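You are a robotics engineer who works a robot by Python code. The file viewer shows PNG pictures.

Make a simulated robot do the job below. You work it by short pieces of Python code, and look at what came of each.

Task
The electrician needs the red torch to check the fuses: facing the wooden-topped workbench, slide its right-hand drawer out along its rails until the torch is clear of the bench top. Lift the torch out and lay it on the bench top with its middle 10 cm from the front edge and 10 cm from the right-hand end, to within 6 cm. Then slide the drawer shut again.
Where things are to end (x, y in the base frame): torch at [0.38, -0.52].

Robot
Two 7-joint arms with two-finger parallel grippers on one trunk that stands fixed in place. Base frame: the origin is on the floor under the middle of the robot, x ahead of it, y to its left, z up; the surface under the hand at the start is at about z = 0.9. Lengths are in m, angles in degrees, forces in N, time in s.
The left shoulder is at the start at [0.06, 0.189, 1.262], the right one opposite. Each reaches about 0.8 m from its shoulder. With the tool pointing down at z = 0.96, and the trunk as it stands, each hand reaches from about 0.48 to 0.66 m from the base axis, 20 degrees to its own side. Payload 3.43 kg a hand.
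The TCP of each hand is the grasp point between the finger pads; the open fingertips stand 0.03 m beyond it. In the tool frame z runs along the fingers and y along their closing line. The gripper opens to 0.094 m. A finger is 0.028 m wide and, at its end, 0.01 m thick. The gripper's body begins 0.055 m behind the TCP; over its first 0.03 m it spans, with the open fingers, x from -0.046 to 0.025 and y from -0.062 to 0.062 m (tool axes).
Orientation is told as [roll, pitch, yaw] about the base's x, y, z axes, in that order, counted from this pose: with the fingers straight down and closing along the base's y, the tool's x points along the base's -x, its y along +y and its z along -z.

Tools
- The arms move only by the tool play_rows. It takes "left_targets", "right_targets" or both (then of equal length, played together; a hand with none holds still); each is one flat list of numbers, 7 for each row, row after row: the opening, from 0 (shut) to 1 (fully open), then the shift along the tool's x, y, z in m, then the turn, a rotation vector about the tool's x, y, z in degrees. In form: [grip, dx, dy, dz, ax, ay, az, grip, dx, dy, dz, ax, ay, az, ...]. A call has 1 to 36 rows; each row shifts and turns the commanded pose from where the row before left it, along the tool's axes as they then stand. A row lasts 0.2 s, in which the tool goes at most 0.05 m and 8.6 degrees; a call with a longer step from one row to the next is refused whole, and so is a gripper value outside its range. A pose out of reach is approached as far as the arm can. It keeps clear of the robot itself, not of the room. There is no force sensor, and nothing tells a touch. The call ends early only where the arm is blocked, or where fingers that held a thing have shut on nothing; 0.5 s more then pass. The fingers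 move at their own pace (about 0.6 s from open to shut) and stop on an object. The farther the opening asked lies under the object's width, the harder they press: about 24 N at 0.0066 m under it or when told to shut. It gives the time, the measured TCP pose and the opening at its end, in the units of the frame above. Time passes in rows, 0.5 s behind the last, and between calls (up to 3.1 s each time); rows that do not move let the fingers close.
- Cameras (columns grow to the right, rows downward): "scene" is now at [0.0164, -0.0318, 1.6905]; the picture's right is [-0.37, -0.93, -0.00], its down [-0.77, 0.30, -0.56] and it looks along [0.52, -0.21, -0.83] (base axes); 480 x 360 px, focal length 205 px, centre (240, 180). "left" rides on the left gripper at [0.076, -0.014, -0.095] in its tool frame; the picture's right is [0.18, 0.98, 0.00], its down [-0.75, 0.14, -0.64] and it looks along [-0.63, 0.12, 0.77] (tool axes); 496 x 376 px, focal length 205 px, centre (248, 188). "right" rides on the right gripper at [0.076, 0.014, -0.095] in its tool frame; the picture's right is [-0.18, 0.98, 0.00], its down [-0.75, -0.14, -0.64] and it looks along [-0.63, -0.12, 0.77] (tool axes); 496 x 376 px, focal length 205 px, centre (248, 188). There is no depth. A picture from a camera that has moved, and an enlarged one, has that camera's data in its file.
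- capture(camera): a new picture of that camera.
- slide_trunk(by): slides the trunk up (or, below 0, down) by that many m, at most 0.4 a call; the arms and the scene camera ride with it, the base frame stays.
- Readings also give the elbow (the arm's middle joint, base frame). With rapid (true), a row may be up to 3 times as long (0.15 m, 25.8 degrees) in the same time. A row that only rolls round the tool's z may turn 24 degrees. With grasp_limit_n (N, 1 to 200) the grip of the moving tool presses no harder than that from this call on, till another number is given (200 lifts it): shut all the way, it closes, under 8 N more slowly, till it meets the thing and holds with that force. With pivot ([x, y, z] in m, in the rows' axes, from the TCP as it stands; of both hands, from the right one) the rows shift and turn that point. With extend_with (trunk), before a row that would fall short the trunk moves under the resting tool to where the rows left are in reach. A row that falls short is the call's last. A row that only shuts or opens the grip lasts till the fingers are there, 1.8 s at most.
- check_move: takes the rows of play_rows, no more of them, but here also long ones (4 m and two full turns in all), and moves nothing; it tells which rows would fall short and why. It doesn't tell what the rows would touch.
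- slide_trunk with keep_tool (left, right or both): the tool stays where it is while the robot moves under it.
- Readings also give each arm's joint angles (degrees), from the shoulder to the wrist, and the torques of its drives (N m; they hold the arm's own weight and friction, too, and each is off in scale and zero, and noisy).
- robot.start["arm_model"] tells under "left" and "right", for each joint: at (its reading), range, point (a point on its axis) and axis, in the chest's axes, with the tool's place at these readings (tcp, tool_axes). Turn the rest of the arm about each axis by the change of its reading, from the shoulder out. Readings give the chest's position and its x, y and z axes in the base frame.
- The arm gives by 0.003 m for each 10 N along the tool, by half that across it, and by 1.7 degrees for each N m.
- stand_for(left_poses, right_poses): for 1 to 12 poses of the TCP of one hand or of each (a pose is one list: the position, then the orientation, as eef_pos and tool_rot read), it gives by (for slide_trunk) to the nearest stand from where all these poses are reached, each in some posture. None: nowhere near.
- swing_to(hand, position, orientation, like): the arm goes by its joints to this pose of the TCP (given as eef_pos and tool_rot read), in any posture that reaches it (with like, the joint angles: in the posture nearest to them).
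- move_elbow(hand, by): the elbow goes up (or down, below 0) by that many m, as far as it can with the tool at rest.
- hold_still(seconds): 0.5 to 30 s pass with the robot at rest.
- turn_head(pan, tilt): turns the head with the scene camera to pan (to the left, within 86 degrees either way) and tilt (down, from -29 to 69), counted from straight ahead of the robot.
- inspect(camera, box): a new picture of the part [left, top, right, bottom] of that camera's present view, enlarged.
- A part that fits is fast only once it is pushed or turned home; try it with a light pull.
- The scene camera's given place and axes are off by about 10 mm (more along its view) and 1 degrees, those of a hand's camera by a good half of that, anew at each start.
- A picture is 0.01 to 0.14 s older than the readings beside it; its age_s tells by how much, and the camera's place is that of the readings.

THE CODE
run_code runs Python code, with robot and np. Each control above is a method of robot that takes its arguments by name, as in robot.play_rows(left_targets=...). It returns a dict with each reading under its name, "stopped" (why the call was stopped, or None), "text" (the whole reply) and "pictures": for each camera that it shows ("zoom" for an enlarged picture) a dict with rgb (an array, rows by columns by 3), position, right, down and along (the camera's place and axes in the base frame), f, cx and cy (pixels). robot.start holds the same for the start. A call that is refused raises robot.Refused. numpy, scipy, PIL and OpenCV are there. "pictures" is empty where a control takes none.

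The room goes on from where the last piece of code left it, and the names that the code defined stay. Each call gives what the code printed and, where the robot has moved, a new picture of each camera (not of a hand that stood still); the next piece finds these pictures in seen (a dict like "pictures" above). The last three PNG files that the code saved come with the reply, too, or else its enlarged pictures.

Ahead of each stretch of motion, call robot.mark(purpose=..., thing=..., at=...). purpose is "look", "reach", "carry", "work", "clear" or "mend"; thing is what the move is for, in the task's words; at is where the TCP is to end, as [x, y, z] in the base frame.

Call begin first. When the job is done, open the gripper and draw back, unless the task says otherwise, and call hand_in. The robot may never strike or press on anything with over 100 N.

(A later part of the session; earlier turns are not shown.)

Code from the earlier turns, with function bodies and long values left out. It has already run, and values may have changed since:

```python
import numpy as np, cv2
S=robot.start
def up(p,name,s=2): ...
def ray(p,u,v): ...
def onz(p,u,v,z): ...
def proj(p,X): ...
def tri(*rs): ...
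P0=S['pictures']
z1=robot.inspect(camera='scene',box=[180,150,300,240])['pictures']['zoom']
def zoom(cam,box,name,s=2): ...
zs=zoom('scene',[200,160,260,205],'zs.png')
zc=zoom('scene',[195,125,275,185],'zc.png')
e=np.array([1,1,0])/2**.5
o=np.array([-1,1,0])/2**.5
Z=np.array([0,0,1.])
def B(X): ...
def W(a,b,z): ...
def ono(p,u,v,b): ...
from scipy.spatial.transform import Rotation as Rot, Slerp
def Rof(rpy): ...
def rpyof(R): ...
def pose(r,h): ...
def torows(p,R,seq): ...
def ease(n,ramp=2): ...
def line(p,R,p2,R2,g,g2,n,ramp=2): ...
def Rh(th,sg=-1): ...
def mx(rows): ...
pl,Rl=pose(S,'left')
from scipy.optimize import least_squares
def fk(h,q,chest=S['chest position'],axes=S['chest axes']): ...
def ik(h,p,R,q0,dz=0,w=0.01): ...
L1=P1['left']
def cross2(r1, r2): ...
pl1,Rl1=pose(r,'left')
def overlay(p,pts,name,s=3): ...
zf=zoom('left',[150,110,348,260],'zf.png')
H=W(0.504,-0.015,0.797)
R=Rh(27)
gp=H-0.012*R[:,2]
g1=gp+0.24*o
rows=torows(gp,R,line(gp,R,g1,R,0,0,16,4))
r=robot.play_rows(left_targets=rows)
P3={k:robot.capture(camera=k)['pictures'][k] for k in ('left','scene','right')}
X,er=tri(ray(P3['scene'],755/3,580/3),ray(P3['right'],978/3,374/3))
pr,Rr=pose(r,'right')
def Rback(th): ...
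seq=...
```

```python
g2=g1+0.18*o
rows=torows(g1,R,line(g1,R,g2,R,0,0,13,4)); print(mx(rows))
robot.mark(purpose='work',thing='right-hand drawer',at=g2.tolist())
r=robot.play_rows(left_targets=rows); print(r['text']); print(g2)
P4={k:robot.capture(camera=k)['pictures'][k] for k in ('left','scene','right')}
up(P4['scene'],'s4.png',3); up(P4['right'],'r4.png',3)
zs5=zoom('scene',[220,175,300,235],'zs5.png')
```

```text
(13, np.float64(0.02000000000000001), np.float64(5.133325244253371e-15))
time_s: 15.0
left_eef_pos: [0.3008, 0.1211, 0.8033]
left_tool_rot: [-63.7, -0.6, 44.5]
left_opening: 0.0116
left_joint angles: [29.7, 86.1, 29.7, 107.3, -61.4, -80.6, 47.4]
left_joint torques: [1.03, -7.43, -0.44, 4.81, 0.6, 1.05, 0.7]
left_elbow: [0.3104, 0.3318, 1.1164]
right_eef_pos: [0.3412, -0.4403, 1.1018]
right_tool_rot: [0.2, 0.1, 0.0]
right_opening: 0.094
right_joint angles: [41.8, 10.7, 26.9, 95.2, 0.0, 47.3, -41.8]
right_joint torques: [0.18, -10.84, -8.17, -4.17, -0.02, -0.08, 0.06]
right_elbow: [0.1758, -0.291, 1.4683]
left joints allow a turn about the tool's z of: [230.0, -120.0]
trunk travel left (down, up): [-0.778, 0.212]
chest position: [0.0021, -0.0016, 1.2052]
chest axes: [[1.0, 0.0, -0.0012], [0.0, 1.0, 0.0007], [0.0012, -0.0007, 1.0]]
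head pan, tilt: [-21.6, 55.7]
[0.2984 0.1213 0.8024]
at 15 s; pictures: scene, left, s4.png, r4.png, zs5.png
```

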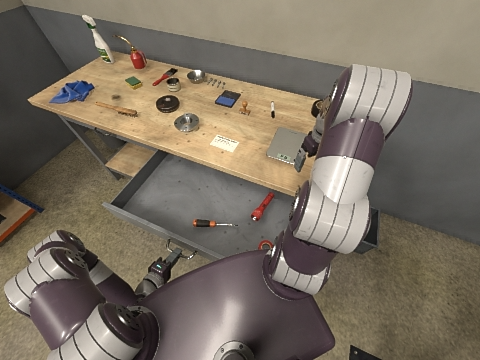

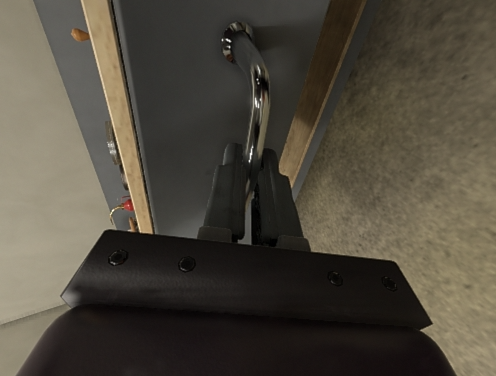

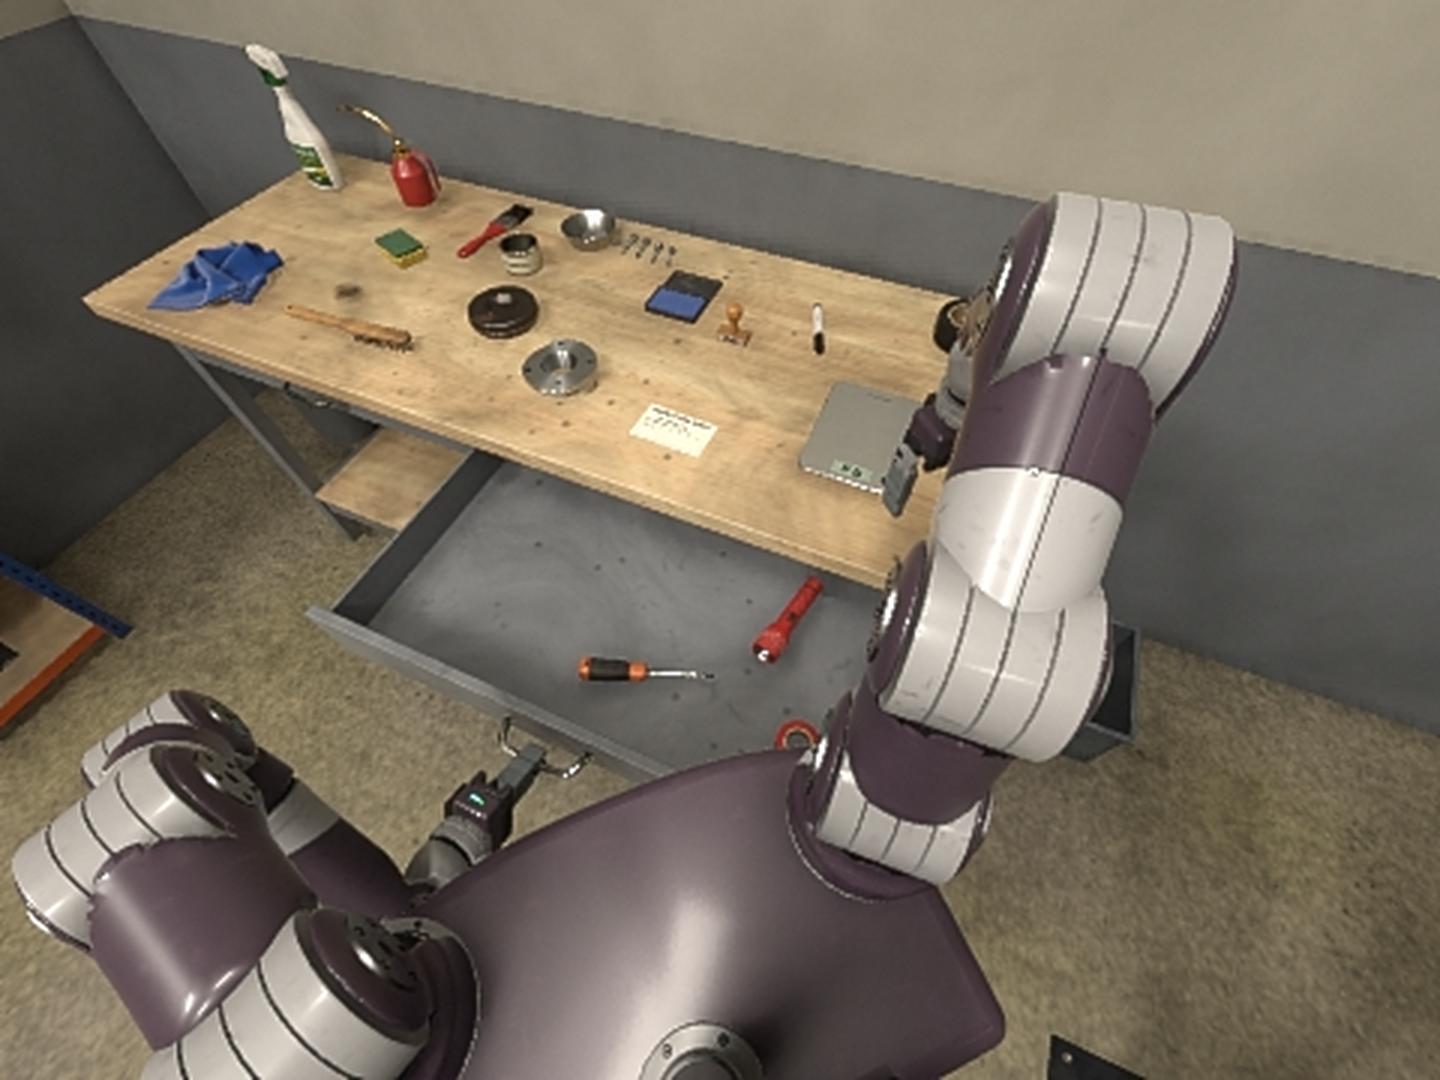

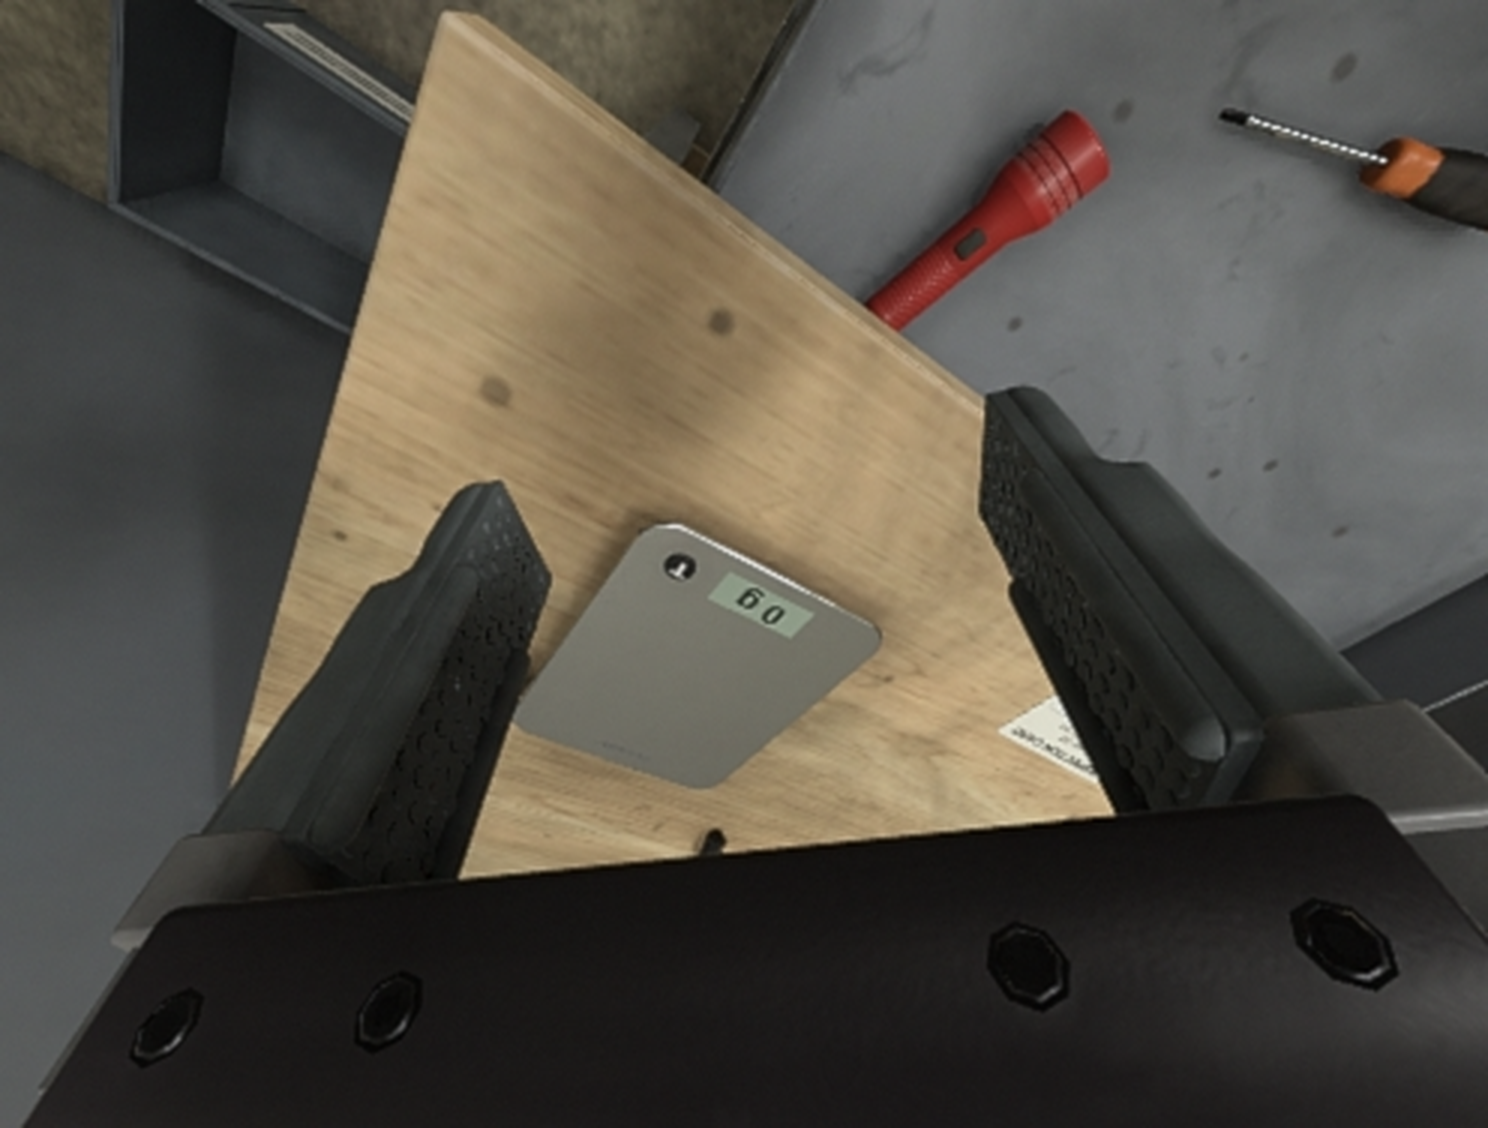

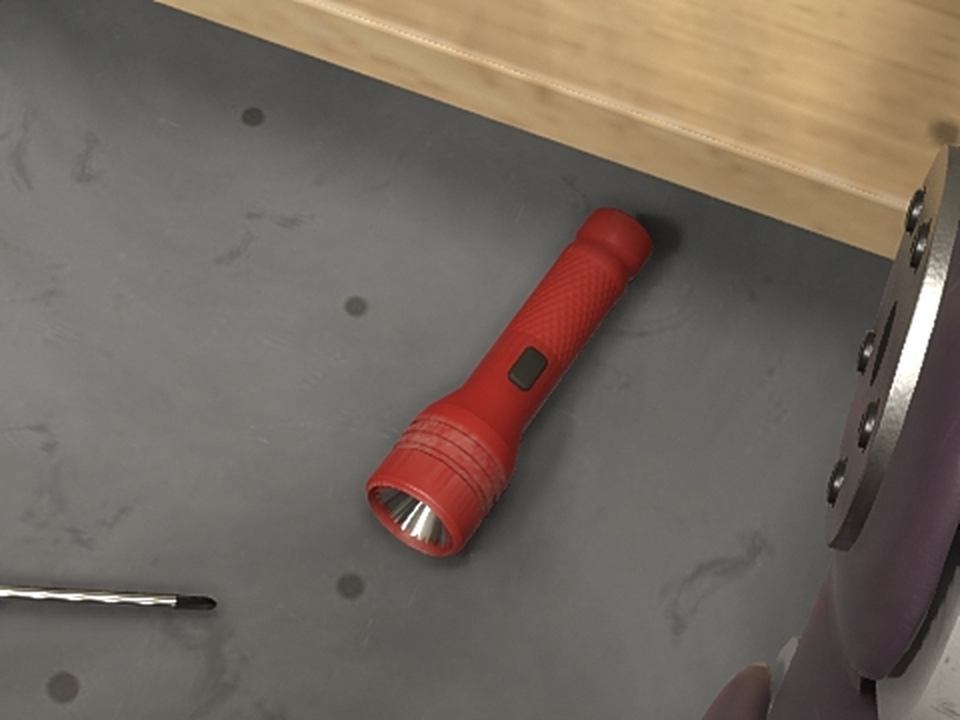

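```python
dd=np.array([0.3008-0.43,0.1211+0.0083,0])
def sh(rr,d): return rr[0]+d,rr[1]
for nm,a,b in [('dot',(1069,341),(1344,67)),('tip',(978,374),(1219,114))]:
    X,er=tri(sh(ray(P3['right'],a[0]/3,a[1]/3),dd),ray(P4['right'],b[0]/3,b[1]/3)); print(nm,B(X),er)
for nm,a,b in [('dot1',(350,586),(1123,110)),('dot2',(355,306),(1014,324)),('dot3',(252,117),(1270,465)),('dot4',(62,687),(1344,67)),('sw',(528,367),(969,244))]:
    X,er=tri(ray(zs5,a[0]/2,a[1]/2),ray(P4['right'],b[0]/3,b[1]/3)); print(nm,B(X),np.round(er,4),B(onz(zs5,a[0]/2,a[1]/2,0.742)),B(onz(P4['right'],b[0]/3,b[1]/3,0.742)))
print('edge scene',B(onz(zs5,600/2,103/2,0.897)),'edge right',B(onz(P4['right'],800/3,277/3,0.897)))
print('tail',B(onz(zs5,620/2,232/2,0.756)),'lens',B(onz(zs5,412/2,517/2,0.763)),'sw',B(onz(zs5,528/2,367/2,0.774)))
print('lens r',B(onz(P4['right'],1087/3,140/3,0.763)),'barrel r',B(onz(P4['right'],886/3,312/3,0.757)))
```

```text
dot [0.3755 0.236  0.7541] [0.0015655915166342506, 0.0015655915166342099]
tip [0.3358 0.1831 0.7606] [0.002399062846487196, 0.002399062846487108]
dot1 [0.3005 0.1574 0.7355] [0.0034 0.0034] [0.3027 0.1581 0.742 ] [0.2943 0.1571 0.742 ]
dot2 [0.3488 0.0367 0.7266] [0.0001 0.0001] [0.3463 0.0446 0.742 ] [0.3402 0.0373 0.742 ]
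dot3 [0.3818 0.0769 0.9313] [0.0123 0.0123] [ 0.4216 -0.0235  0.742 ] [0.6121 0.0813 0.742 ]
dot4 [0.384  0.2396 0.7423] [0.0029 0.0029] [0.3866 0.2379 0.742 ] [0.3813 0.2407 0.742 ]
sw [0.2681 0.0541 0.761 ] [0.0023 0.0023] [0.2716 0.0427 0.742 ] [0.2735 0.0554 0.742 ]
edge scene [0.2705 0.0137 0.897 ] edge right [0.1588 0.0014 0.897 ]
tail [ 0.2566 -0.0236  0.756 ] lens [0.289  0.1312 0.763 ] sw [0.269  0.0594 0.774 ]
lens r [0.2802 0.132  0.763 ] barrel r [ 0.2525 -0.0067  0.757 ]
at 15 s; pictures: none, as the robot has not moved
```

```python
g3=g2+0.055*o
rows=torows(g2,R,line(g2,R,g3,R,0,0,6,2)); print(mx(rows))
robot.mark(purpose='work',thing='right-hand drawer',at=g3.tolist())
r=robot.play_rows(left_targets=rows); print(r['text']); print(g3)
P5={k:robot.capture(camera=k)['pictures'][k] for k in ('left','scene','right')}
zr5=zoom('right',[260,0,458,150],'zr5.png')
zs6=zoom('scene',[215,185,295,245],'zs6.png')
```

```text
(6, np.float64(0.013750000000000023), np.float64(5.133325244253371e-15))
time_s: 16.7
left_eef_pos: [0.2665, 0.1542, 0.8045]
left_tool_rot: [-64.2, -0.5, 44.8]
left_opening: 0.0118
left_joint angles: [53.8, 86.9, 29.7, 107.2, -77.4, -66.1, 40.8]
left_joint torques: [6.02, -7.26, -1.21, 1.13, 2.29, 3.61, 0.58]
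left_elbow: [0.2274, 0.4181, 1.1112]
right_eef_pos: [0.3426, -0.4421, 1.101]
right_tool_rot: [0.2, 0.1, 0.0]
right_opening: 0.094
right_joint angles: [41.8, 10.3, 27.0, 95.5, 0.1, 47.1, -41.9]
right_joint torques: [0.85, -10.29, -8.54, -4.48, 0.0, 0.08, -0.01]
right_elbow: [0.1735, -0.2915, 1.4678]
left joints allow a turn about the tool's z of: [240.0, -130.0]
trunk travel left (down, up): [-0.778, 0.212]
chest position: [0.0043, -0.0034, 1.2054]
chest axes: [[1.0, -0.0005, -0.0034], [0.0005, 1.0, 0.0025], [0.0034, -0.0025, 1.0]]
head pan, tilt: [-21.6, 55.7]
[0.2596 0.1602 0.8024]
at 17 s; pictures: scene, left, zr5.png, zs6.png
```

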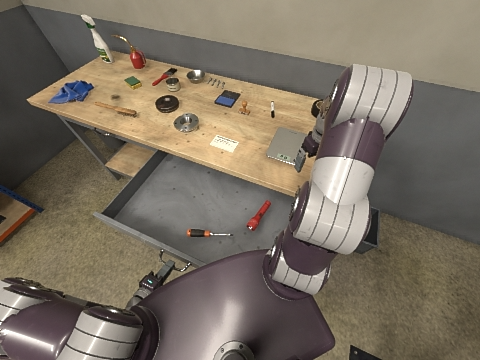

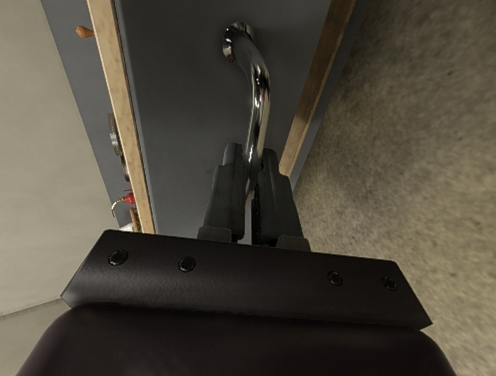

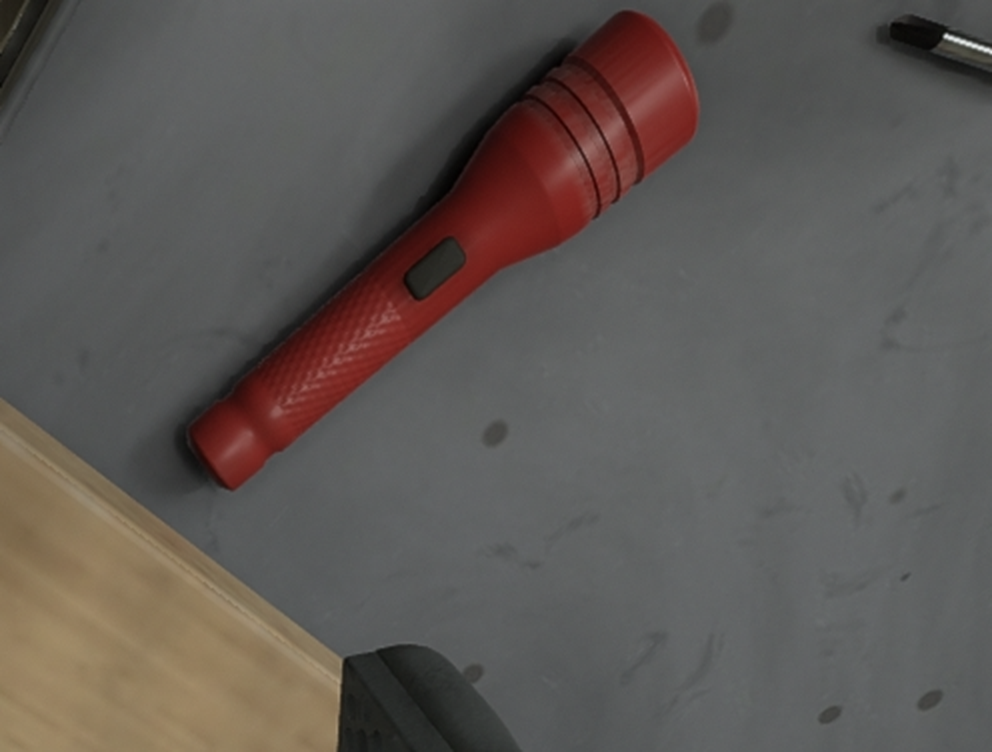

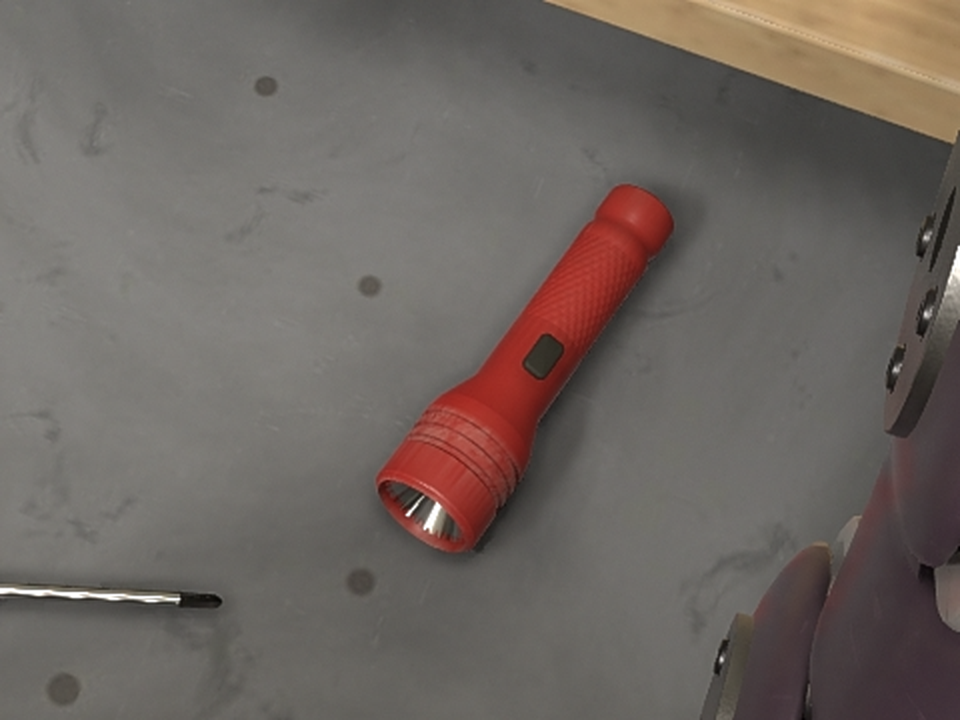

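```python
tail=onz(zr5,207/2,460/2,0.756); lens=onz(zr5,660/2,68/2,0.764); sw=onz(zr5,435/2,268/2,0.774)
print(B(tail),B(lens),B(sw),np.linalg.norm(lens-tail))
print('scene',B(onz(zs6,642/2,210/2,0.756)),B(onz(zs6,424/2,514/2,0.764)))
print('barrel width',np.linalg.norm(onz(zr5,318/2,312/2,0.758)-onz(zr5,378/2,372/2,0.758)))
t=lens-tail; t[2]=0; t/=np.linalg.norm(t); yaw=np.degrees(np.arctan2(t[1],t[0]))-180; print(yaw)
print('scale',[B(onz(P4['right'],u/3,v/3,0.915)) for u,v in [(660,518),(890,632),(706,797),(505,718)]])
print('corner',onz(P4['right'],441/3,10/3,0.897), B([0.38,-0.52,0.9]))
mid=(tail+lens)/2
Rg=Rof([0,0,yaw]); tg=np.array([mid[0],mid[1],0.776]); preg=tg+[0,0,0.10]+0.01*o
pr,Rr=pose(r,'right')
def bez(ps,s):
    ps=[np.array(p,float) for p in ps]
    while len(ps)>1: ps=[a+(b-a)*s for a,b in zip(ps,ps[1:])]
    return ps[0]
def curve(ps,Ra,Rb,ga,gb,n,ramp=2,r0=0,r1=1):
    ss=np.linspace(0,1,200); P=np.array([bez(ps,s) for s in ss]); L=np.r_[0,np.cumsum(np.linalg.norm(np.diff(P,axis=0),axis=1))]
    sl=Slerp([0,1],Rot.from_matrix([Ra,Rb])); out=[]
    for s in ease(n,ramp):
        k=float(np.clip((s-r0)/(r1-r0),0,1))
        out.append((ga+(gb-ga)*k,bez(ps,np.interp(s*L[-1],L,ss)),sl(k).as_matrix()))
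    return out
seqR=curve([pr,np.r_[preg[:2],1.07],preg],Rr,Rg,1,0.65,11)
for g,p,_ in seqR: print(B(p))
place=np.array([0.38,-0.52,0.933]); Rp=Rof([0,0,-70])
seq=seqR+[(0.65,tg,Rg),(0,tg+[0,0,0.22],Rg),(0,place+[0,0,0.06],Rp),(0,place,Rp)]
print(mx(torows(pr,Rr,seqR)),robot.check_move(right_targets=torows(pr,Rr,seq))['text'])
```

```text
[0.2464 0.0159 0.756 ] [0.281  0.1844 0.764 ] [0.2616 0.1072 0.774 ] 0.17220926731042127
scene [0.256  0.0243 0.756 ] [0.2883 0.18   0.764 ]
barrel width 0.03369082236196814
-56.58053902498371
scale [array([ 0.1675, -0.1394,  0.915 ]), array([ 0.3362, -0.1345,  0.915 ]), array([ 0.3456, -0.375 ,  0.915 ]), array([ 0.162 , -0.3646,  0.915 ])]
corner [ 0.2338 -0.5314  0.897 ] [ 0.1082 -0.0955  0.9   ]
[ 0.1451 -0.0059  1.0988]
[0.1614 0.0101 1.093 ]
[0.1849 0.0331 1.0805]
[0.2067 0.0544 1.0628]
[0.2256 0.0729 1.0397]
[0.2408 0.0877 1.0115]
[0.2517 0.0984 0.9799]
[0.2588 0.1053 0.946 ]
[0.2626 0.109  0.9112]
[0.2636 0.11   0.8878]
[0.2637 0.1101 0.876 ]
(11, np.float64(0.03523499277265306), np.float64(6.286752203883135)) every row is in reach
at 17 s; pictures: scene
```

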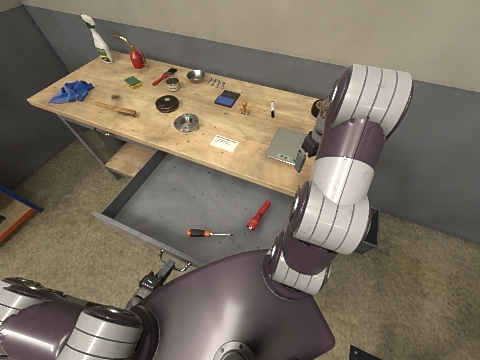

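```python
g4=g3-0.007*o
seqL=line(g3,R,g4,R,0,0,3,0); seqL+= [seqL[-1]]*(len(seqR)-3)
robot.mark(purpose='reach',thing='red torch',at=tg.tolist())
r=robot.play_rows(left_targets=torows(g3,R,seqL),right_targets=torows(pr,Rr,seqR)); print(r['text']); print(preg,g4)
P6={k:robot.capture(camera=k)['pictures'][k] for k in ('scene','right')}
up(P6['right'],'r6.png',3)
```

```text
time_s: 20.0
left_eef_pos: [0.2665, 0.1542, 0.8046]
left_tool_rot: [-64.0, -0.6, 44.8]
left_opening: 0.0117
left_joint angles: [52.5, 86.6, 30.0, 107.4, -76.0, -66.8, 40.7]
left_joint torques: [2.56, -9.0, -1.39, 2.1, 1.3, 1.82, 0.6]
left_elbow: [0.2331, 0.4139, 1.1152]
right_eef_pos: [0.3422, -0.2641, 0.8775]
right_tool_rot: [0.0, 0.0, -56.8]
right_opening: 0.0618
right_joint angles: [14.8, 26.6, 50.3, 98.4, -0.1, 4.5, 42.1]
right_joint torques: [0.43, -10.85, -6.67, -1.15, 0.04, 0.03, 0.0]
right_elbow: [0.2873, -0.2476, 1.3515]
left joints allow a turn about the tool's z of: [240.0, -130.0]
right joints allow a turn about the tool's z of: [290.0, -360.0]
trunk travel left (down, up): [-0.778, 0.212]
chest position: [0.002, -0.0004, 1.2057]
chest axes: [[1.0, 0.0, -0.0018], [0.0, 1.0, 0.0009], [0.0018, -0.0009, 1.0]]
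head pan, tilt: [-21.6, 55.7]
[ 0.3446 -0.2647  0.876 ] [0.2645 0.1553 0.8024]
at 20 s; pictures: scene, right, r6.png
```

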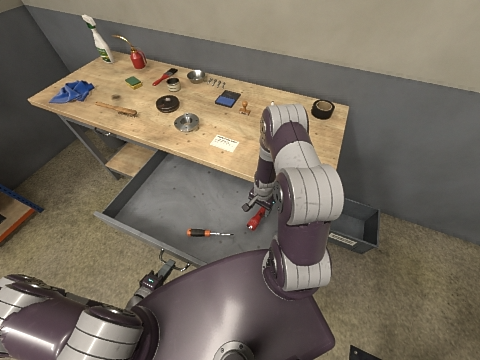

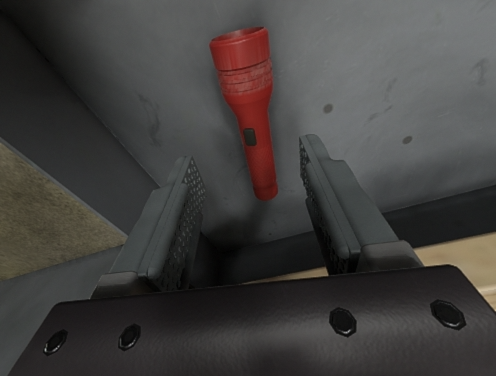

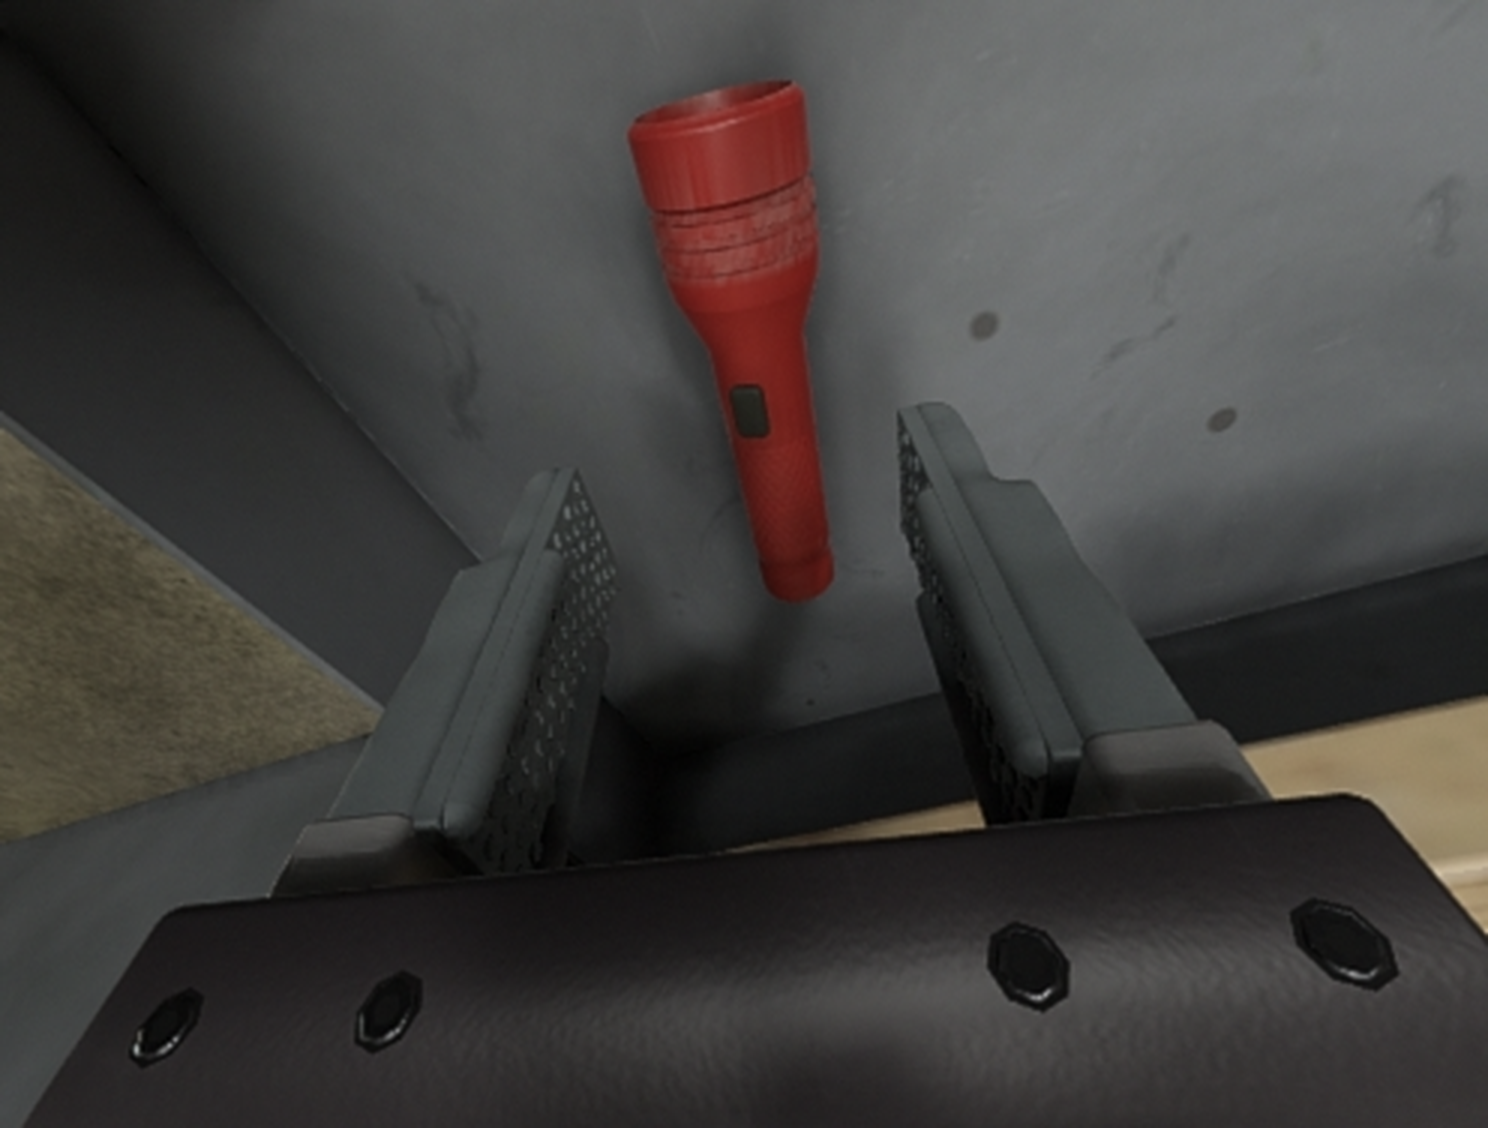

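```python
R6=P6['right']; pr6,Rr6=pose(r,'right')
prs=[('dot2',(495,433),(984,325)),('dot3',(474,673),(1222,419)),('sw',(435,268),(749,410))]
for nm,a,b in prs:
    X,er=tri(ray(zr5,a[0]/2,a[1]/2),ray(R6,b[0]/3,b[1]/3)); print(nm,B(X),np.round(er,4))
zf6=zoom('right',[150,100,348,250],'zf6.png')
overlay(zf6,[pr6+Rr6@np.array([sx*.014,sy*.0309,z]) for sx in(-1,1) for sy in(-1,1) for z in (0.03,)],'zf6.png',2)
def adj(p,x):
    A=np.column_stack([p['right'],p['down'],p['along']]); A2=A@Rot.from_rotvec(x[3:6]).as_matrix()
    q=dict(p); q['position']=np.array(p['position'])+A@x[:3]; q['right'],q['down'],q['along']=A2.T; return q
```

```text
dot2 [0.3367 0.0859 0.7559] [0.0033 0.0033]
dot3 [0.4127 0.0178 0.7591] [0.0029 0.0029]
sw [0.2573 0.1031 0.7902] [0.0029 0.0029]
at 20 s; pictures: zf6.png
```

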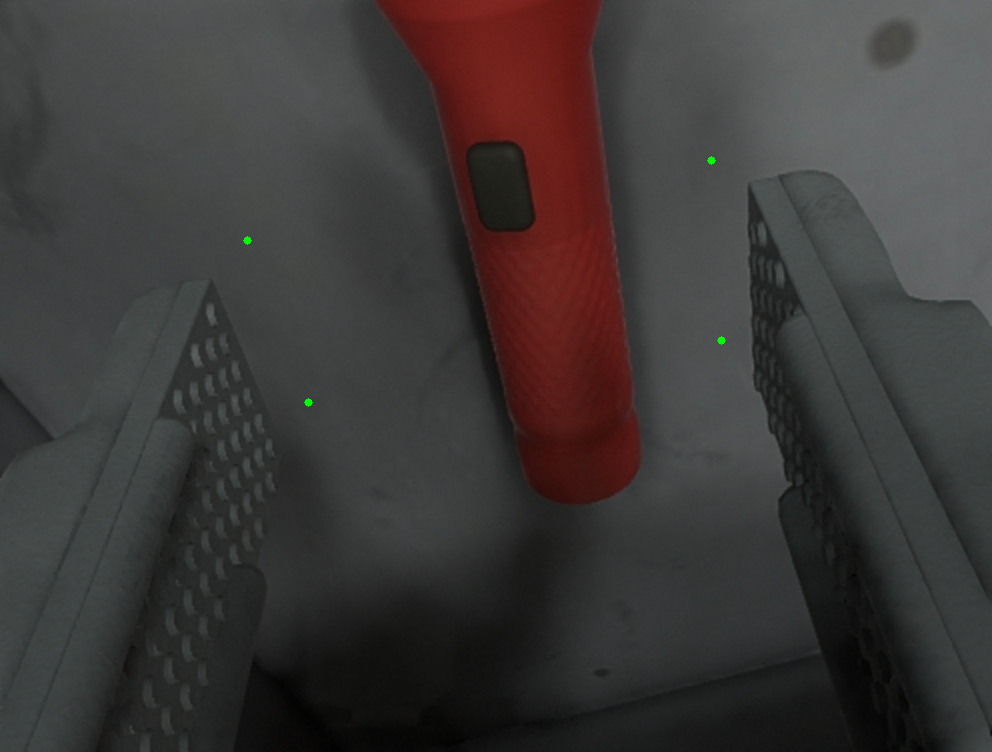

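```python
pr0,Rr0=pose(S,'right')
# finger observations: cam, picture, scale, pose, opening, [(sx,sy,u,v)]
FO=[('right',P0['right'],3,(pr0,Rr0),0.094,[(1,-1,498,481),(-1,-1,551,578),(1,1,987,396),(-1,1,980,513)]),
    ('right',zf6,2,(pr6,Rr6),0.0618,[(1,-1,210,279),(-1,-1,281,452),(1,1,749,184),(-1,1,754,385)]),
    ('left',P0['left'],3,(pl,Rl),0.0941,[(1,-1,539,404),(-1,-1,541,506),(1,1,962,475),(-1,1,919,560)]),
    ('left',zf,2,(pl1,Rl1),0.0423,[(1,-1,350,157),(-1,-1,347,290),(1,1,673,210),(-1,1,618,365)])]
SC=[('right',P0['right'],(pr0,Rr0),[(166,1027),(388,1011),(1028,966),(1344,943)]),('left',P0['left'],(pl,Rl),[(354,772),(561,792),(1005,835),(1168,851)])]
def nominal(c,p):
    s=1 if c=='right' else -1
    al=np.array([-0.629,-0.1185*s,0.768]); al/=np.linalg.norm(al); ri=np.array([-0.185*s,0.9827,0]); ri-=al*(ri@al); ri/=np.linalg.norm(ri)
    return dict(p,position=np.array([0.076,0.014*s,-0.095]),right=ri,down=np.cross(al,ri),along=al)
WP={'dot2':[('right',zr5,2,495,433),('right',R6,3,984,325),('scene',zs6,2,370,286)],
    'dot3':[('right',zr5,2,474,673),('right',R6,3,1222,419),('scene',zs6,2,266,86)],
    'dot1':[('right',zr5,2,715,22),('scene',zs6,2,360,581)],
    'sw':[('right',zr5,2,435,268),('right',zf6,2,501,186),('scene',zs6,2,544,356)],
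    'card':[('right',P0['right'],3,976,668),('right',P4['right'],3,998,733),('scene',zc,2,531,297),('scene',P4['scene'],3,718,427),('left',L1,3,403,163)],
    'card2':[('scene',zc,2,193,325),('left',P0['left'],3,545,671),('left',L1,3,459,497)],
    'card3':[('scene',zc,2,455,418),('left',L1,3,424,220)],
    'T':[('right',P0['right'],3,687,504),('right',P4['right'],3,679,567),('scene',z1,1,451.5,72)],
    'pen':[('scene',P0['scene'],3,815,374),('right',P0['right'],3,718,774),('left',P0['left'],3,52,672)],
    'knot':[('scene',zs,2,571,686),('left',P0['left'],3,567,352)]}
del WP['knot']
names=list(WP); ci={'right':0,'left':6,'scene':12}
X0=[tri(*[ray(p,u/s,v/s) for c,p,s,u,v in WP[n]])[0] for n in names]
def res(x):
    out=[]
    for c,k in ci.items():
        f=1 if c=='scene' else 0.6
        out+=list(x[k:k+6]/(f*np.array([.008,.008,.016,.0175,.0175,.0175])))
    w,zt,gy,sx,sz,y1,y2=x[18:25]
    out+=[(w-.013)/.002,(zt-.029)/.001,gy/.0007]
    for c,p,s,_,op,L in FO:
        q=adj(nominal(c,p),x[ci[c]:ci[c]+6])
        for a,b,u,v in L: out+=list((proj(q,[a*w,b*(op/2+gy),zt])-np.array([u,v])/s)/p['f']/0.004)
    for c,p,_,L in SC:
        q=adj(nominal(c,p),x[ci[c]:ci[c]+6])
        for y,(u,v) in zip((-y2,-y1,y1,y2),L): out+=list((proj(q,[sx,y,sz])-np.array([u,v])/3)/p['f']/0.004)
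    for i,n in enumerate(names):
        X=x[25+3*i:28+3*i]
        for c,p,s,u,v in WP[n]:
            dist=np.linalg.norm(X-p['position'])
            out+=list((proj(adj(p,x[ci[c]:ci[c]+6]),X)-np.array([u,v])/s)/p['f']/np.hypot(0.003,0.001/dist))
    zi=lambda n:x[27+3*names.index(n)]
    out+=[(zi('dot1')-zi('dot2'))/.0005,(zi('dot3')-zi('dot2'))/.0005,(zi('card')-zi('card2'))/.0005,(zi('card')-zi('card3'))/.0005]
    return np.array(out)
x0=np.r_[np.zeros(18),.013,.03,0,.025,-.062,.02,.04,np.ravel(X0)]
so=least_squares(res,x0,x_scale=0.01,loss='soft_l1'); xb=so.x
sd=np.sqrt(np.diag(np.linalg.inv(so.jac.T@so.jac)))
print(so.cost,len(so.fun),np.abs(so.fun).max())
for c,k in ci.items(): print(c,xb[k:k+3],np.degrees(xb[k+3:k+6]))
print(xb[18:25])
for i,n in enumerate(names): print(n,B(xb[25+3*i:28+3*i]),sd[25+3*i:28+3*i])
cal=lambda c,p: adj(p,xb[ci[c]:ci[c]+6])
```

```text
17.004041344601532 127 7.4762006058188115
right [-0.0001 -0.0066  0.0186] [-0.1088  0.1024  0.3864]
left [-0.0006 -0.0019  0.0003] [ 0.267  -0.1719  0.0333]
scene [ 0.0029 -0.0024 -0.0052] [ 0.3512  0.5595 -0.2113]
[ 0.0133  0.0288  0.0004  0.0228 -0.0632  0.0218  0.0398]
dot2 [0.3354 0.0806 0.747 ] [0.0013 0.001  0.0023]
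dot3 [0.4108 0.0123 0.747 ] [0.002  0.0011 0.0024]
dot1 [0.2921 0.1947 0.747 ] [0.0015 0.0016 0.0024]
sw [0.2585 0.0979 0.7812] [0.001  0.001  0.0023]
card [ 0.484  -0.175   0.8995] [0.0024 0.0014 0.0011]
card2 [ 0.6107 -0.1024  0.8995] [0.0037 0.0013 0.0012]
card3 [ 0.4876 -0.0988  0.8995] [0.0044 0.0027 0.0011]
T [ 0.1929 -0.1571  0.9139] [0.0067 0.0029 0.0092]
pen [ 0.3838 -0.4201  0.9073] [0.0062 0.0038 0.0043]
at 20 s; pictures: none, as the robot has not moved
```

```python
c6=cal('right',R6); cf=cal('right',zf6); c5=cal('right',zr5)
def axis_pt(p,s,a,b,z):
    o1,d1=ray(p,a[0]/s,a[1]/s); _,d2=ray(p,b[0]/s,b[1]/s); d=(d1+d2); d/=np.linalg.norm(d); k=(z-o1[2])/d[2]
    return o1+d*k, k*np.linalg.norm(d1-d2)
A1,w1=axis_pt(cf,2,(457,188),(607,165),0.766); A2,w2=axis_pt(cf,2,(521,468),(641,452),0.762); A3,w3=axis_pt(c6,3,(628,132),(804,90),0.769)
print(B(A1),w1,B(A2),w2,B(A3),w3)
tail=onz(c5,207/2,460/2,0.762); lens=onz(c5,660/2,68/2,0.769); print(B(tail),B(lens))
t=A3-A2; t[2]=0; t/=np.linalg.norm(t); yaw=np.degrees(np.arctan2(t[1],t[0]))-180; print(yaw)
mid=(A2+A3)/2; print(mid,B(mid),B(pr6))
print('edge',B(onz(c5,150/2,545/2,0.9)),'corner',onz(cal('right',P4['right']),441/3,10/3,0.9))
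print('scale',[B(onz(cal('right',P4['right']),u/3,v/3,0.917)) for u,v in [(660,518),(890,632),(706,797),(505,718)]])
```

```text
[0.2624 0.0902 0.766 ] 0.029358629344110612 [0.2459 0.0139 0.762 ] 0.029574208452056834 [0.2784 0.1674 0.769 ] 0.042930511187401064
[0.2442 0.0121 0.762 ] [0.278  0.1717 0.769 ]
-56.96084633127887
[ 0.3573 -0.2795  0.7655] [0.2621 0.0906 0.7655] [0.2624 0.1122 0.8775]
edge [ 0.1972 -0.0013  0.9   ] corner [ 0.2432 -0.5234  0.9   ]
scale [array([ 0.1667, -0.131 ,  0.917 ]), array([ 0.324 , -0.1277,  0.917 ]), array([ 0.3315, -0.3511,  0.917 ]), array([ 0.1607, -0.3393,  0.917 ])]
at 20 s; pictures: none, as the robot has not moved
```

```python
Rg=Rof([0,0,yaw]); tg=np.array([mid[0],mid[1],0.782])
seq=curve([pr6,tg+[0,0,0.055],tg],Rr6,Rg,0.65,0.65,6)+[(0.65,tg,Rg),(0,tg,Rg)]
rows=torows(pr6,Rr6,seq); print(mx(rows))
robot.mark(purpose='reach',thing='red torch',at=tg.tolist())
r=robot.play_rows(right_targets=rows); print(r['text']); print(tg)
P7={k:robot.capture(camera=k)['pictures'][k] for k in ('scene','right')}
up(P7['right'],'r7.png',2)
zs7=zoom('scene',[215,175,295,235],'zs7.png')
```

```text
(8, np.float64(0.02471206035775581), np.float64(0.04021158281972172))
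time_s: 22.4
left_eef_pos: [0.2665, 0.1542, 0.8046]
left_tool_rot: [-63.9, -0.6, 44.8]
left_opening: 0.0117
left_joint angles: [52.6, 86.6, 30.0, 107.4, -76.1, -66.7, 40.7]
left_joint torques: [1.65, -8.93, -1.54, 1.7, 1.41, 1.77, 0.69]
left_elbow: [0.2329, 0.4144, 1.1149]
right_eef_pos: [0.358, -0.2785, 0.7835]
right_tool_rot: [0.2, -0.1, -56.8]
right_opening: 0.0293
right_joint angles: [16.8, 47.0, 50.5, 81.5, -0.3, 0.6, 40.4]
right_joint torques: [0.66, -12.17, -5.81, -0.66, -0.06, -0.04, 0.07]
right_elbow: [0.317, -0.269, 1.2599]
right joints allow a turn about the tool's z of: [290.0, -360.0]
trunk travel left (down, up): [-0.778, 0.212]
chest position: [0.0023, -0.0005, 1.2057]
chest axes: [[1.0, 0.0, -0.002], [0.0, 1.0, 0.001], [0.002, -0.001, 1.0]]
head pan, tilt: [-21.6, 55.7]
[ 0.3573 -0.2795  0.782 ]
at 22 s; pictures: scene, right, r7.png, zs7.png
```

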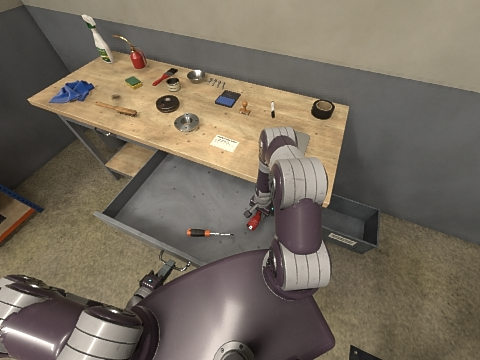

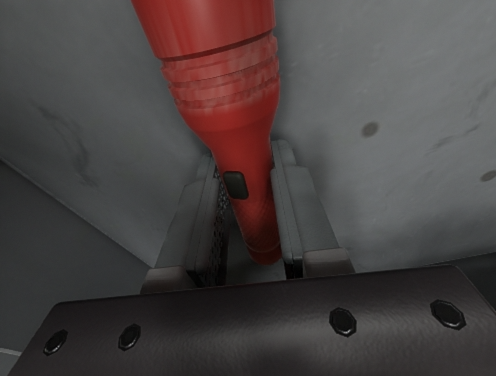

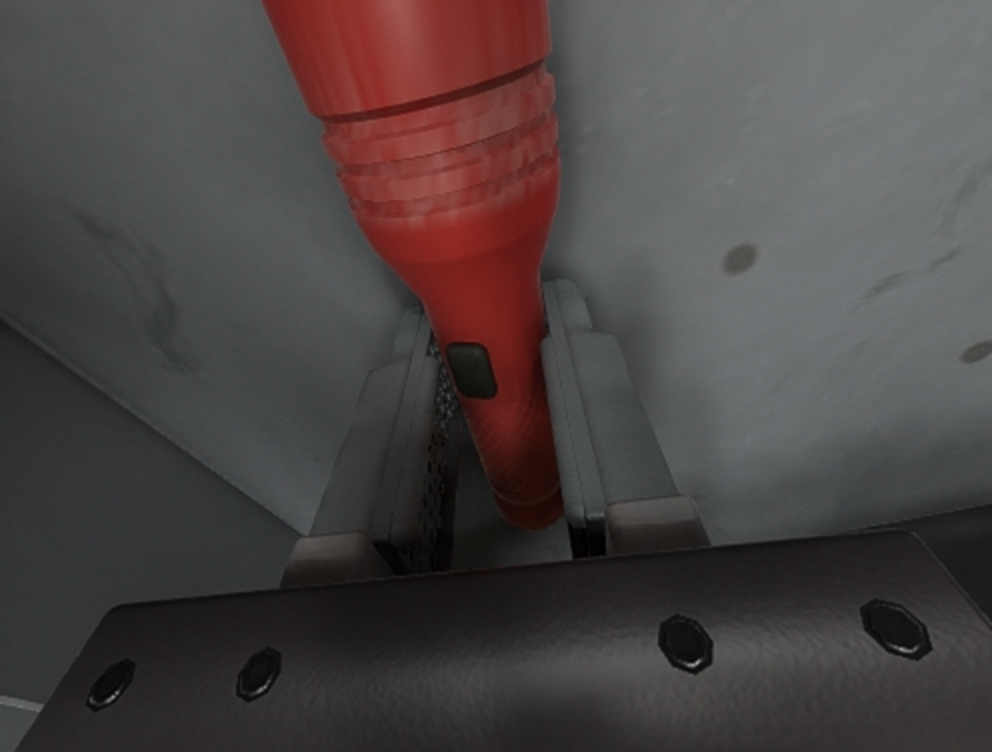

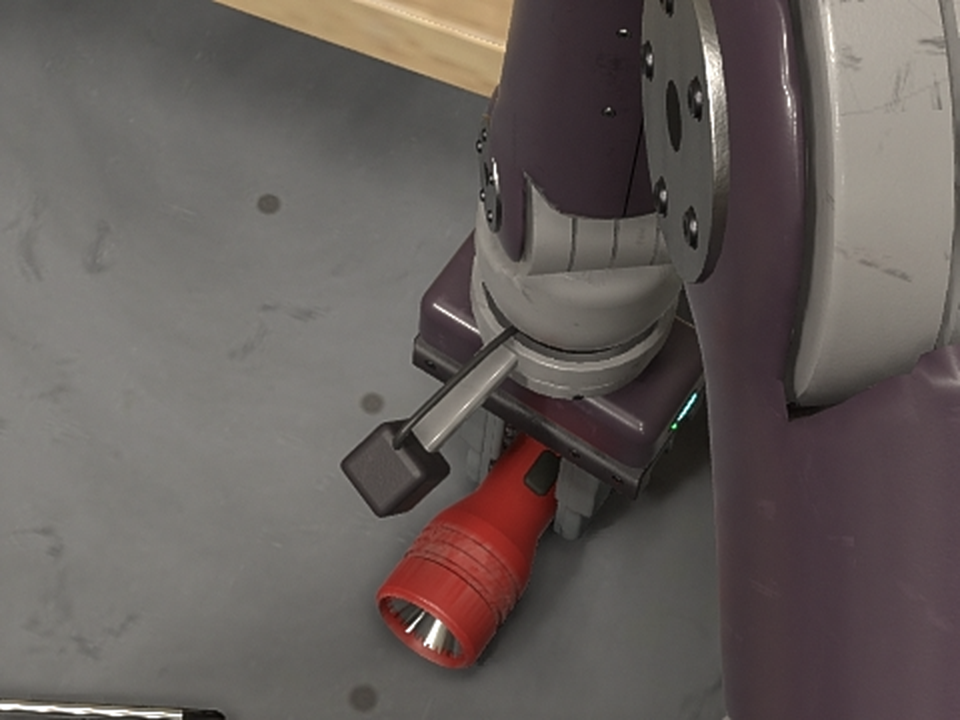

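```python
c7=cal('right',P7['right'])
X,er=tri(ray(c7,740/2,258/2),ray(c6,984/3,325/3),ray(c5,495/2,433/2)); print('floor',B(X),er)
place=np.array([0.381,-0.524,0.935]); Rp=Rof([0,0,-85]); above=place+[0,0,0.025]
from scipy.interpolate import CubicSpline, PchipInterpolator
def spline(ps,Ra,Rb,ga,gb,n,ramp=2,r0=0,r1=1):
    ps=np.array(ps); u=np.r_[0,np.cumsum(np.linalg.norm(np.diff(ps,axis=0),axis=1))]; f=PchipInterpolator(u,ps)
    uu=np.linspace(0,u[-1],300); L=np.r_[0,np.cumsum(np.linalg.norm(np.diff(f(uu),axis=0),axis=1))]
    sl=Slerp([0,1],Rot.from_matrix([Ra,Rb])); out=[]
    for s in ease(n,ramp):
        k=float(np.clip((s-r0)/(r1-r0),0,1))
        out.append((ga+(gb-ga)*k,f(np.interp(s*L[-1],L,uu)),sl(k).as_matrix()))
    return out
seq=spline([tg,W(0.262,0.112,0.85),W(0.258,0.115,0.94),W(0.23,0.08,0.995),W(0.17,-0.01,1.01),W(0.118,-0.082,0.995),above],Rg,Rp,0,0,18,2,0.35,0.95)
ok=True
for g,p,RR in seq:
    tl=B(p+RR@np.array([-0.08,0,0.036])); print(B(p),tl)
    if tl[1]<0.008 and tl[2]<0.92: ok=False
rows=torows(tg,Rg,seq); ck=robot.check_move(right_targets=rows)['text']; print(mx(rows),ck,ok)
if ok and 'every row' in ck:
    robot.mark(purpose='carry',thing='red torch',at=place.tolist())
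    r=robot.play_rows(right_targets=rows); print(r['text']); print(above)
    P8={k:robot.capture(camera=k)['pictures'][k] for k in ('scene','right')}
    up(P8['right'],'r8.png',2)
```

```text
floor [0.336  0.0807 0.7466] [0.0009959445374189961, 0.0006764816519528992, 0.0004216265259465375]
[0.2623 0.0947 0.7911] [0.2458 0.0164 0.7551]
[0.2627 0.1023 0.8095] [0.2461 0.024  0.7735]
[0.2626 0.1105 0.8381] [0.246  0.0323 0.8021]
[0.2609 0.1131 0.8678] [0.2443 0.0348 0.8318]
[0.2594 0.1144 0.8976] [0.2428 0.0361 0.8616]
[0.2583 0.115  0.9274] [0.2417 0.0368 0.8914]
[0.255  0.1114 0.9565] [0.2369 0.0335 0.9205]
[0.2438 0.0975 0.9802] [0.2216 0.0206 0.9442]
[0.2283 0.0778 0.9959] [0.2023 0.0021 0.9599]
[0.2118 0.0539 1.0028] [ 0.182  -0.0203  0.9668]
[0.1958 0.0291 1.0072] [ 0.1622 -0.0435  0.9712]
[0.1796 0.0042 1.0096] [ 0.1424 -0.0666  0.9736]
[ 0.1627 -0.0204  1.0097] [ 0.1219 -0.0892  0.9737]
[ 0.1453 -0.0445  1.0068] [ 0.101  -0.1111  0.9708]
[ 0.128  -0.0681  1.001 ] [ 0.0804 -0.1324  0.965 ]
[ 0.1132 -0.0888  0.9871] [ 0.0624 -0.1506  0.9511]
[ 0.108  -0.0962  0.9693] [ 0.0566 -0.1575  0.9333]
[ 0.1061 -0.099   0.96  ] [ 0.0546 -0.1603  0.924 ]
(18, np.float64(0.029850704010095083), np.float64(2.9207451738251273)) every row is in reach True
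time_s: 27.0
left_eef_pos: [0.2665, 0.1542, 0.8046]
left_tool_rot: [-63.9, -0.6, 44.9]
left_opening: 0.0117
left_joint angles: [52.6, 86.5, 30.0, 107.5, -76.1, -66.6, 40.8]
left_joint torques: [1.86, -8.81, -1.38, 2.47, 1.23, 1.73, 0.59]
left_elbow: [0.2338, 0.4144, 1.1139]
right_eef_pos: [0.3821, -0.5229, 0.9618]
right_tool_rot: [0.0, -0.1, -84.7]
right_opening: 0.0293
right_joint angles: [46.0, 39.6, 28.9, 71.7, -0.2, 39.5, 38.9]
right_joint torques: [0.31, -16.0, -9.95, -4.25, 0.07, 0.09, 0.03]
right_elbow: [0.2419, -0.379, 1.3524]
right joints allow a turn about the tool's z of: [130.0, -210.0]
trunk travel left (down, up): [-0.778, 0.212]
chest position: [0.0021, -0.0017, 1.2049]
chest axes: [[1.0, 0.0, -0.0019], [0.0, 1.0, 0.0016], [0.0019, -0.0016, 1.0]]
head pan, tilt: [-21.6, 55.7]
[ 0.381 -0.524  0.96 ]
at 27 s; pictures: scene, right, r8.png
```

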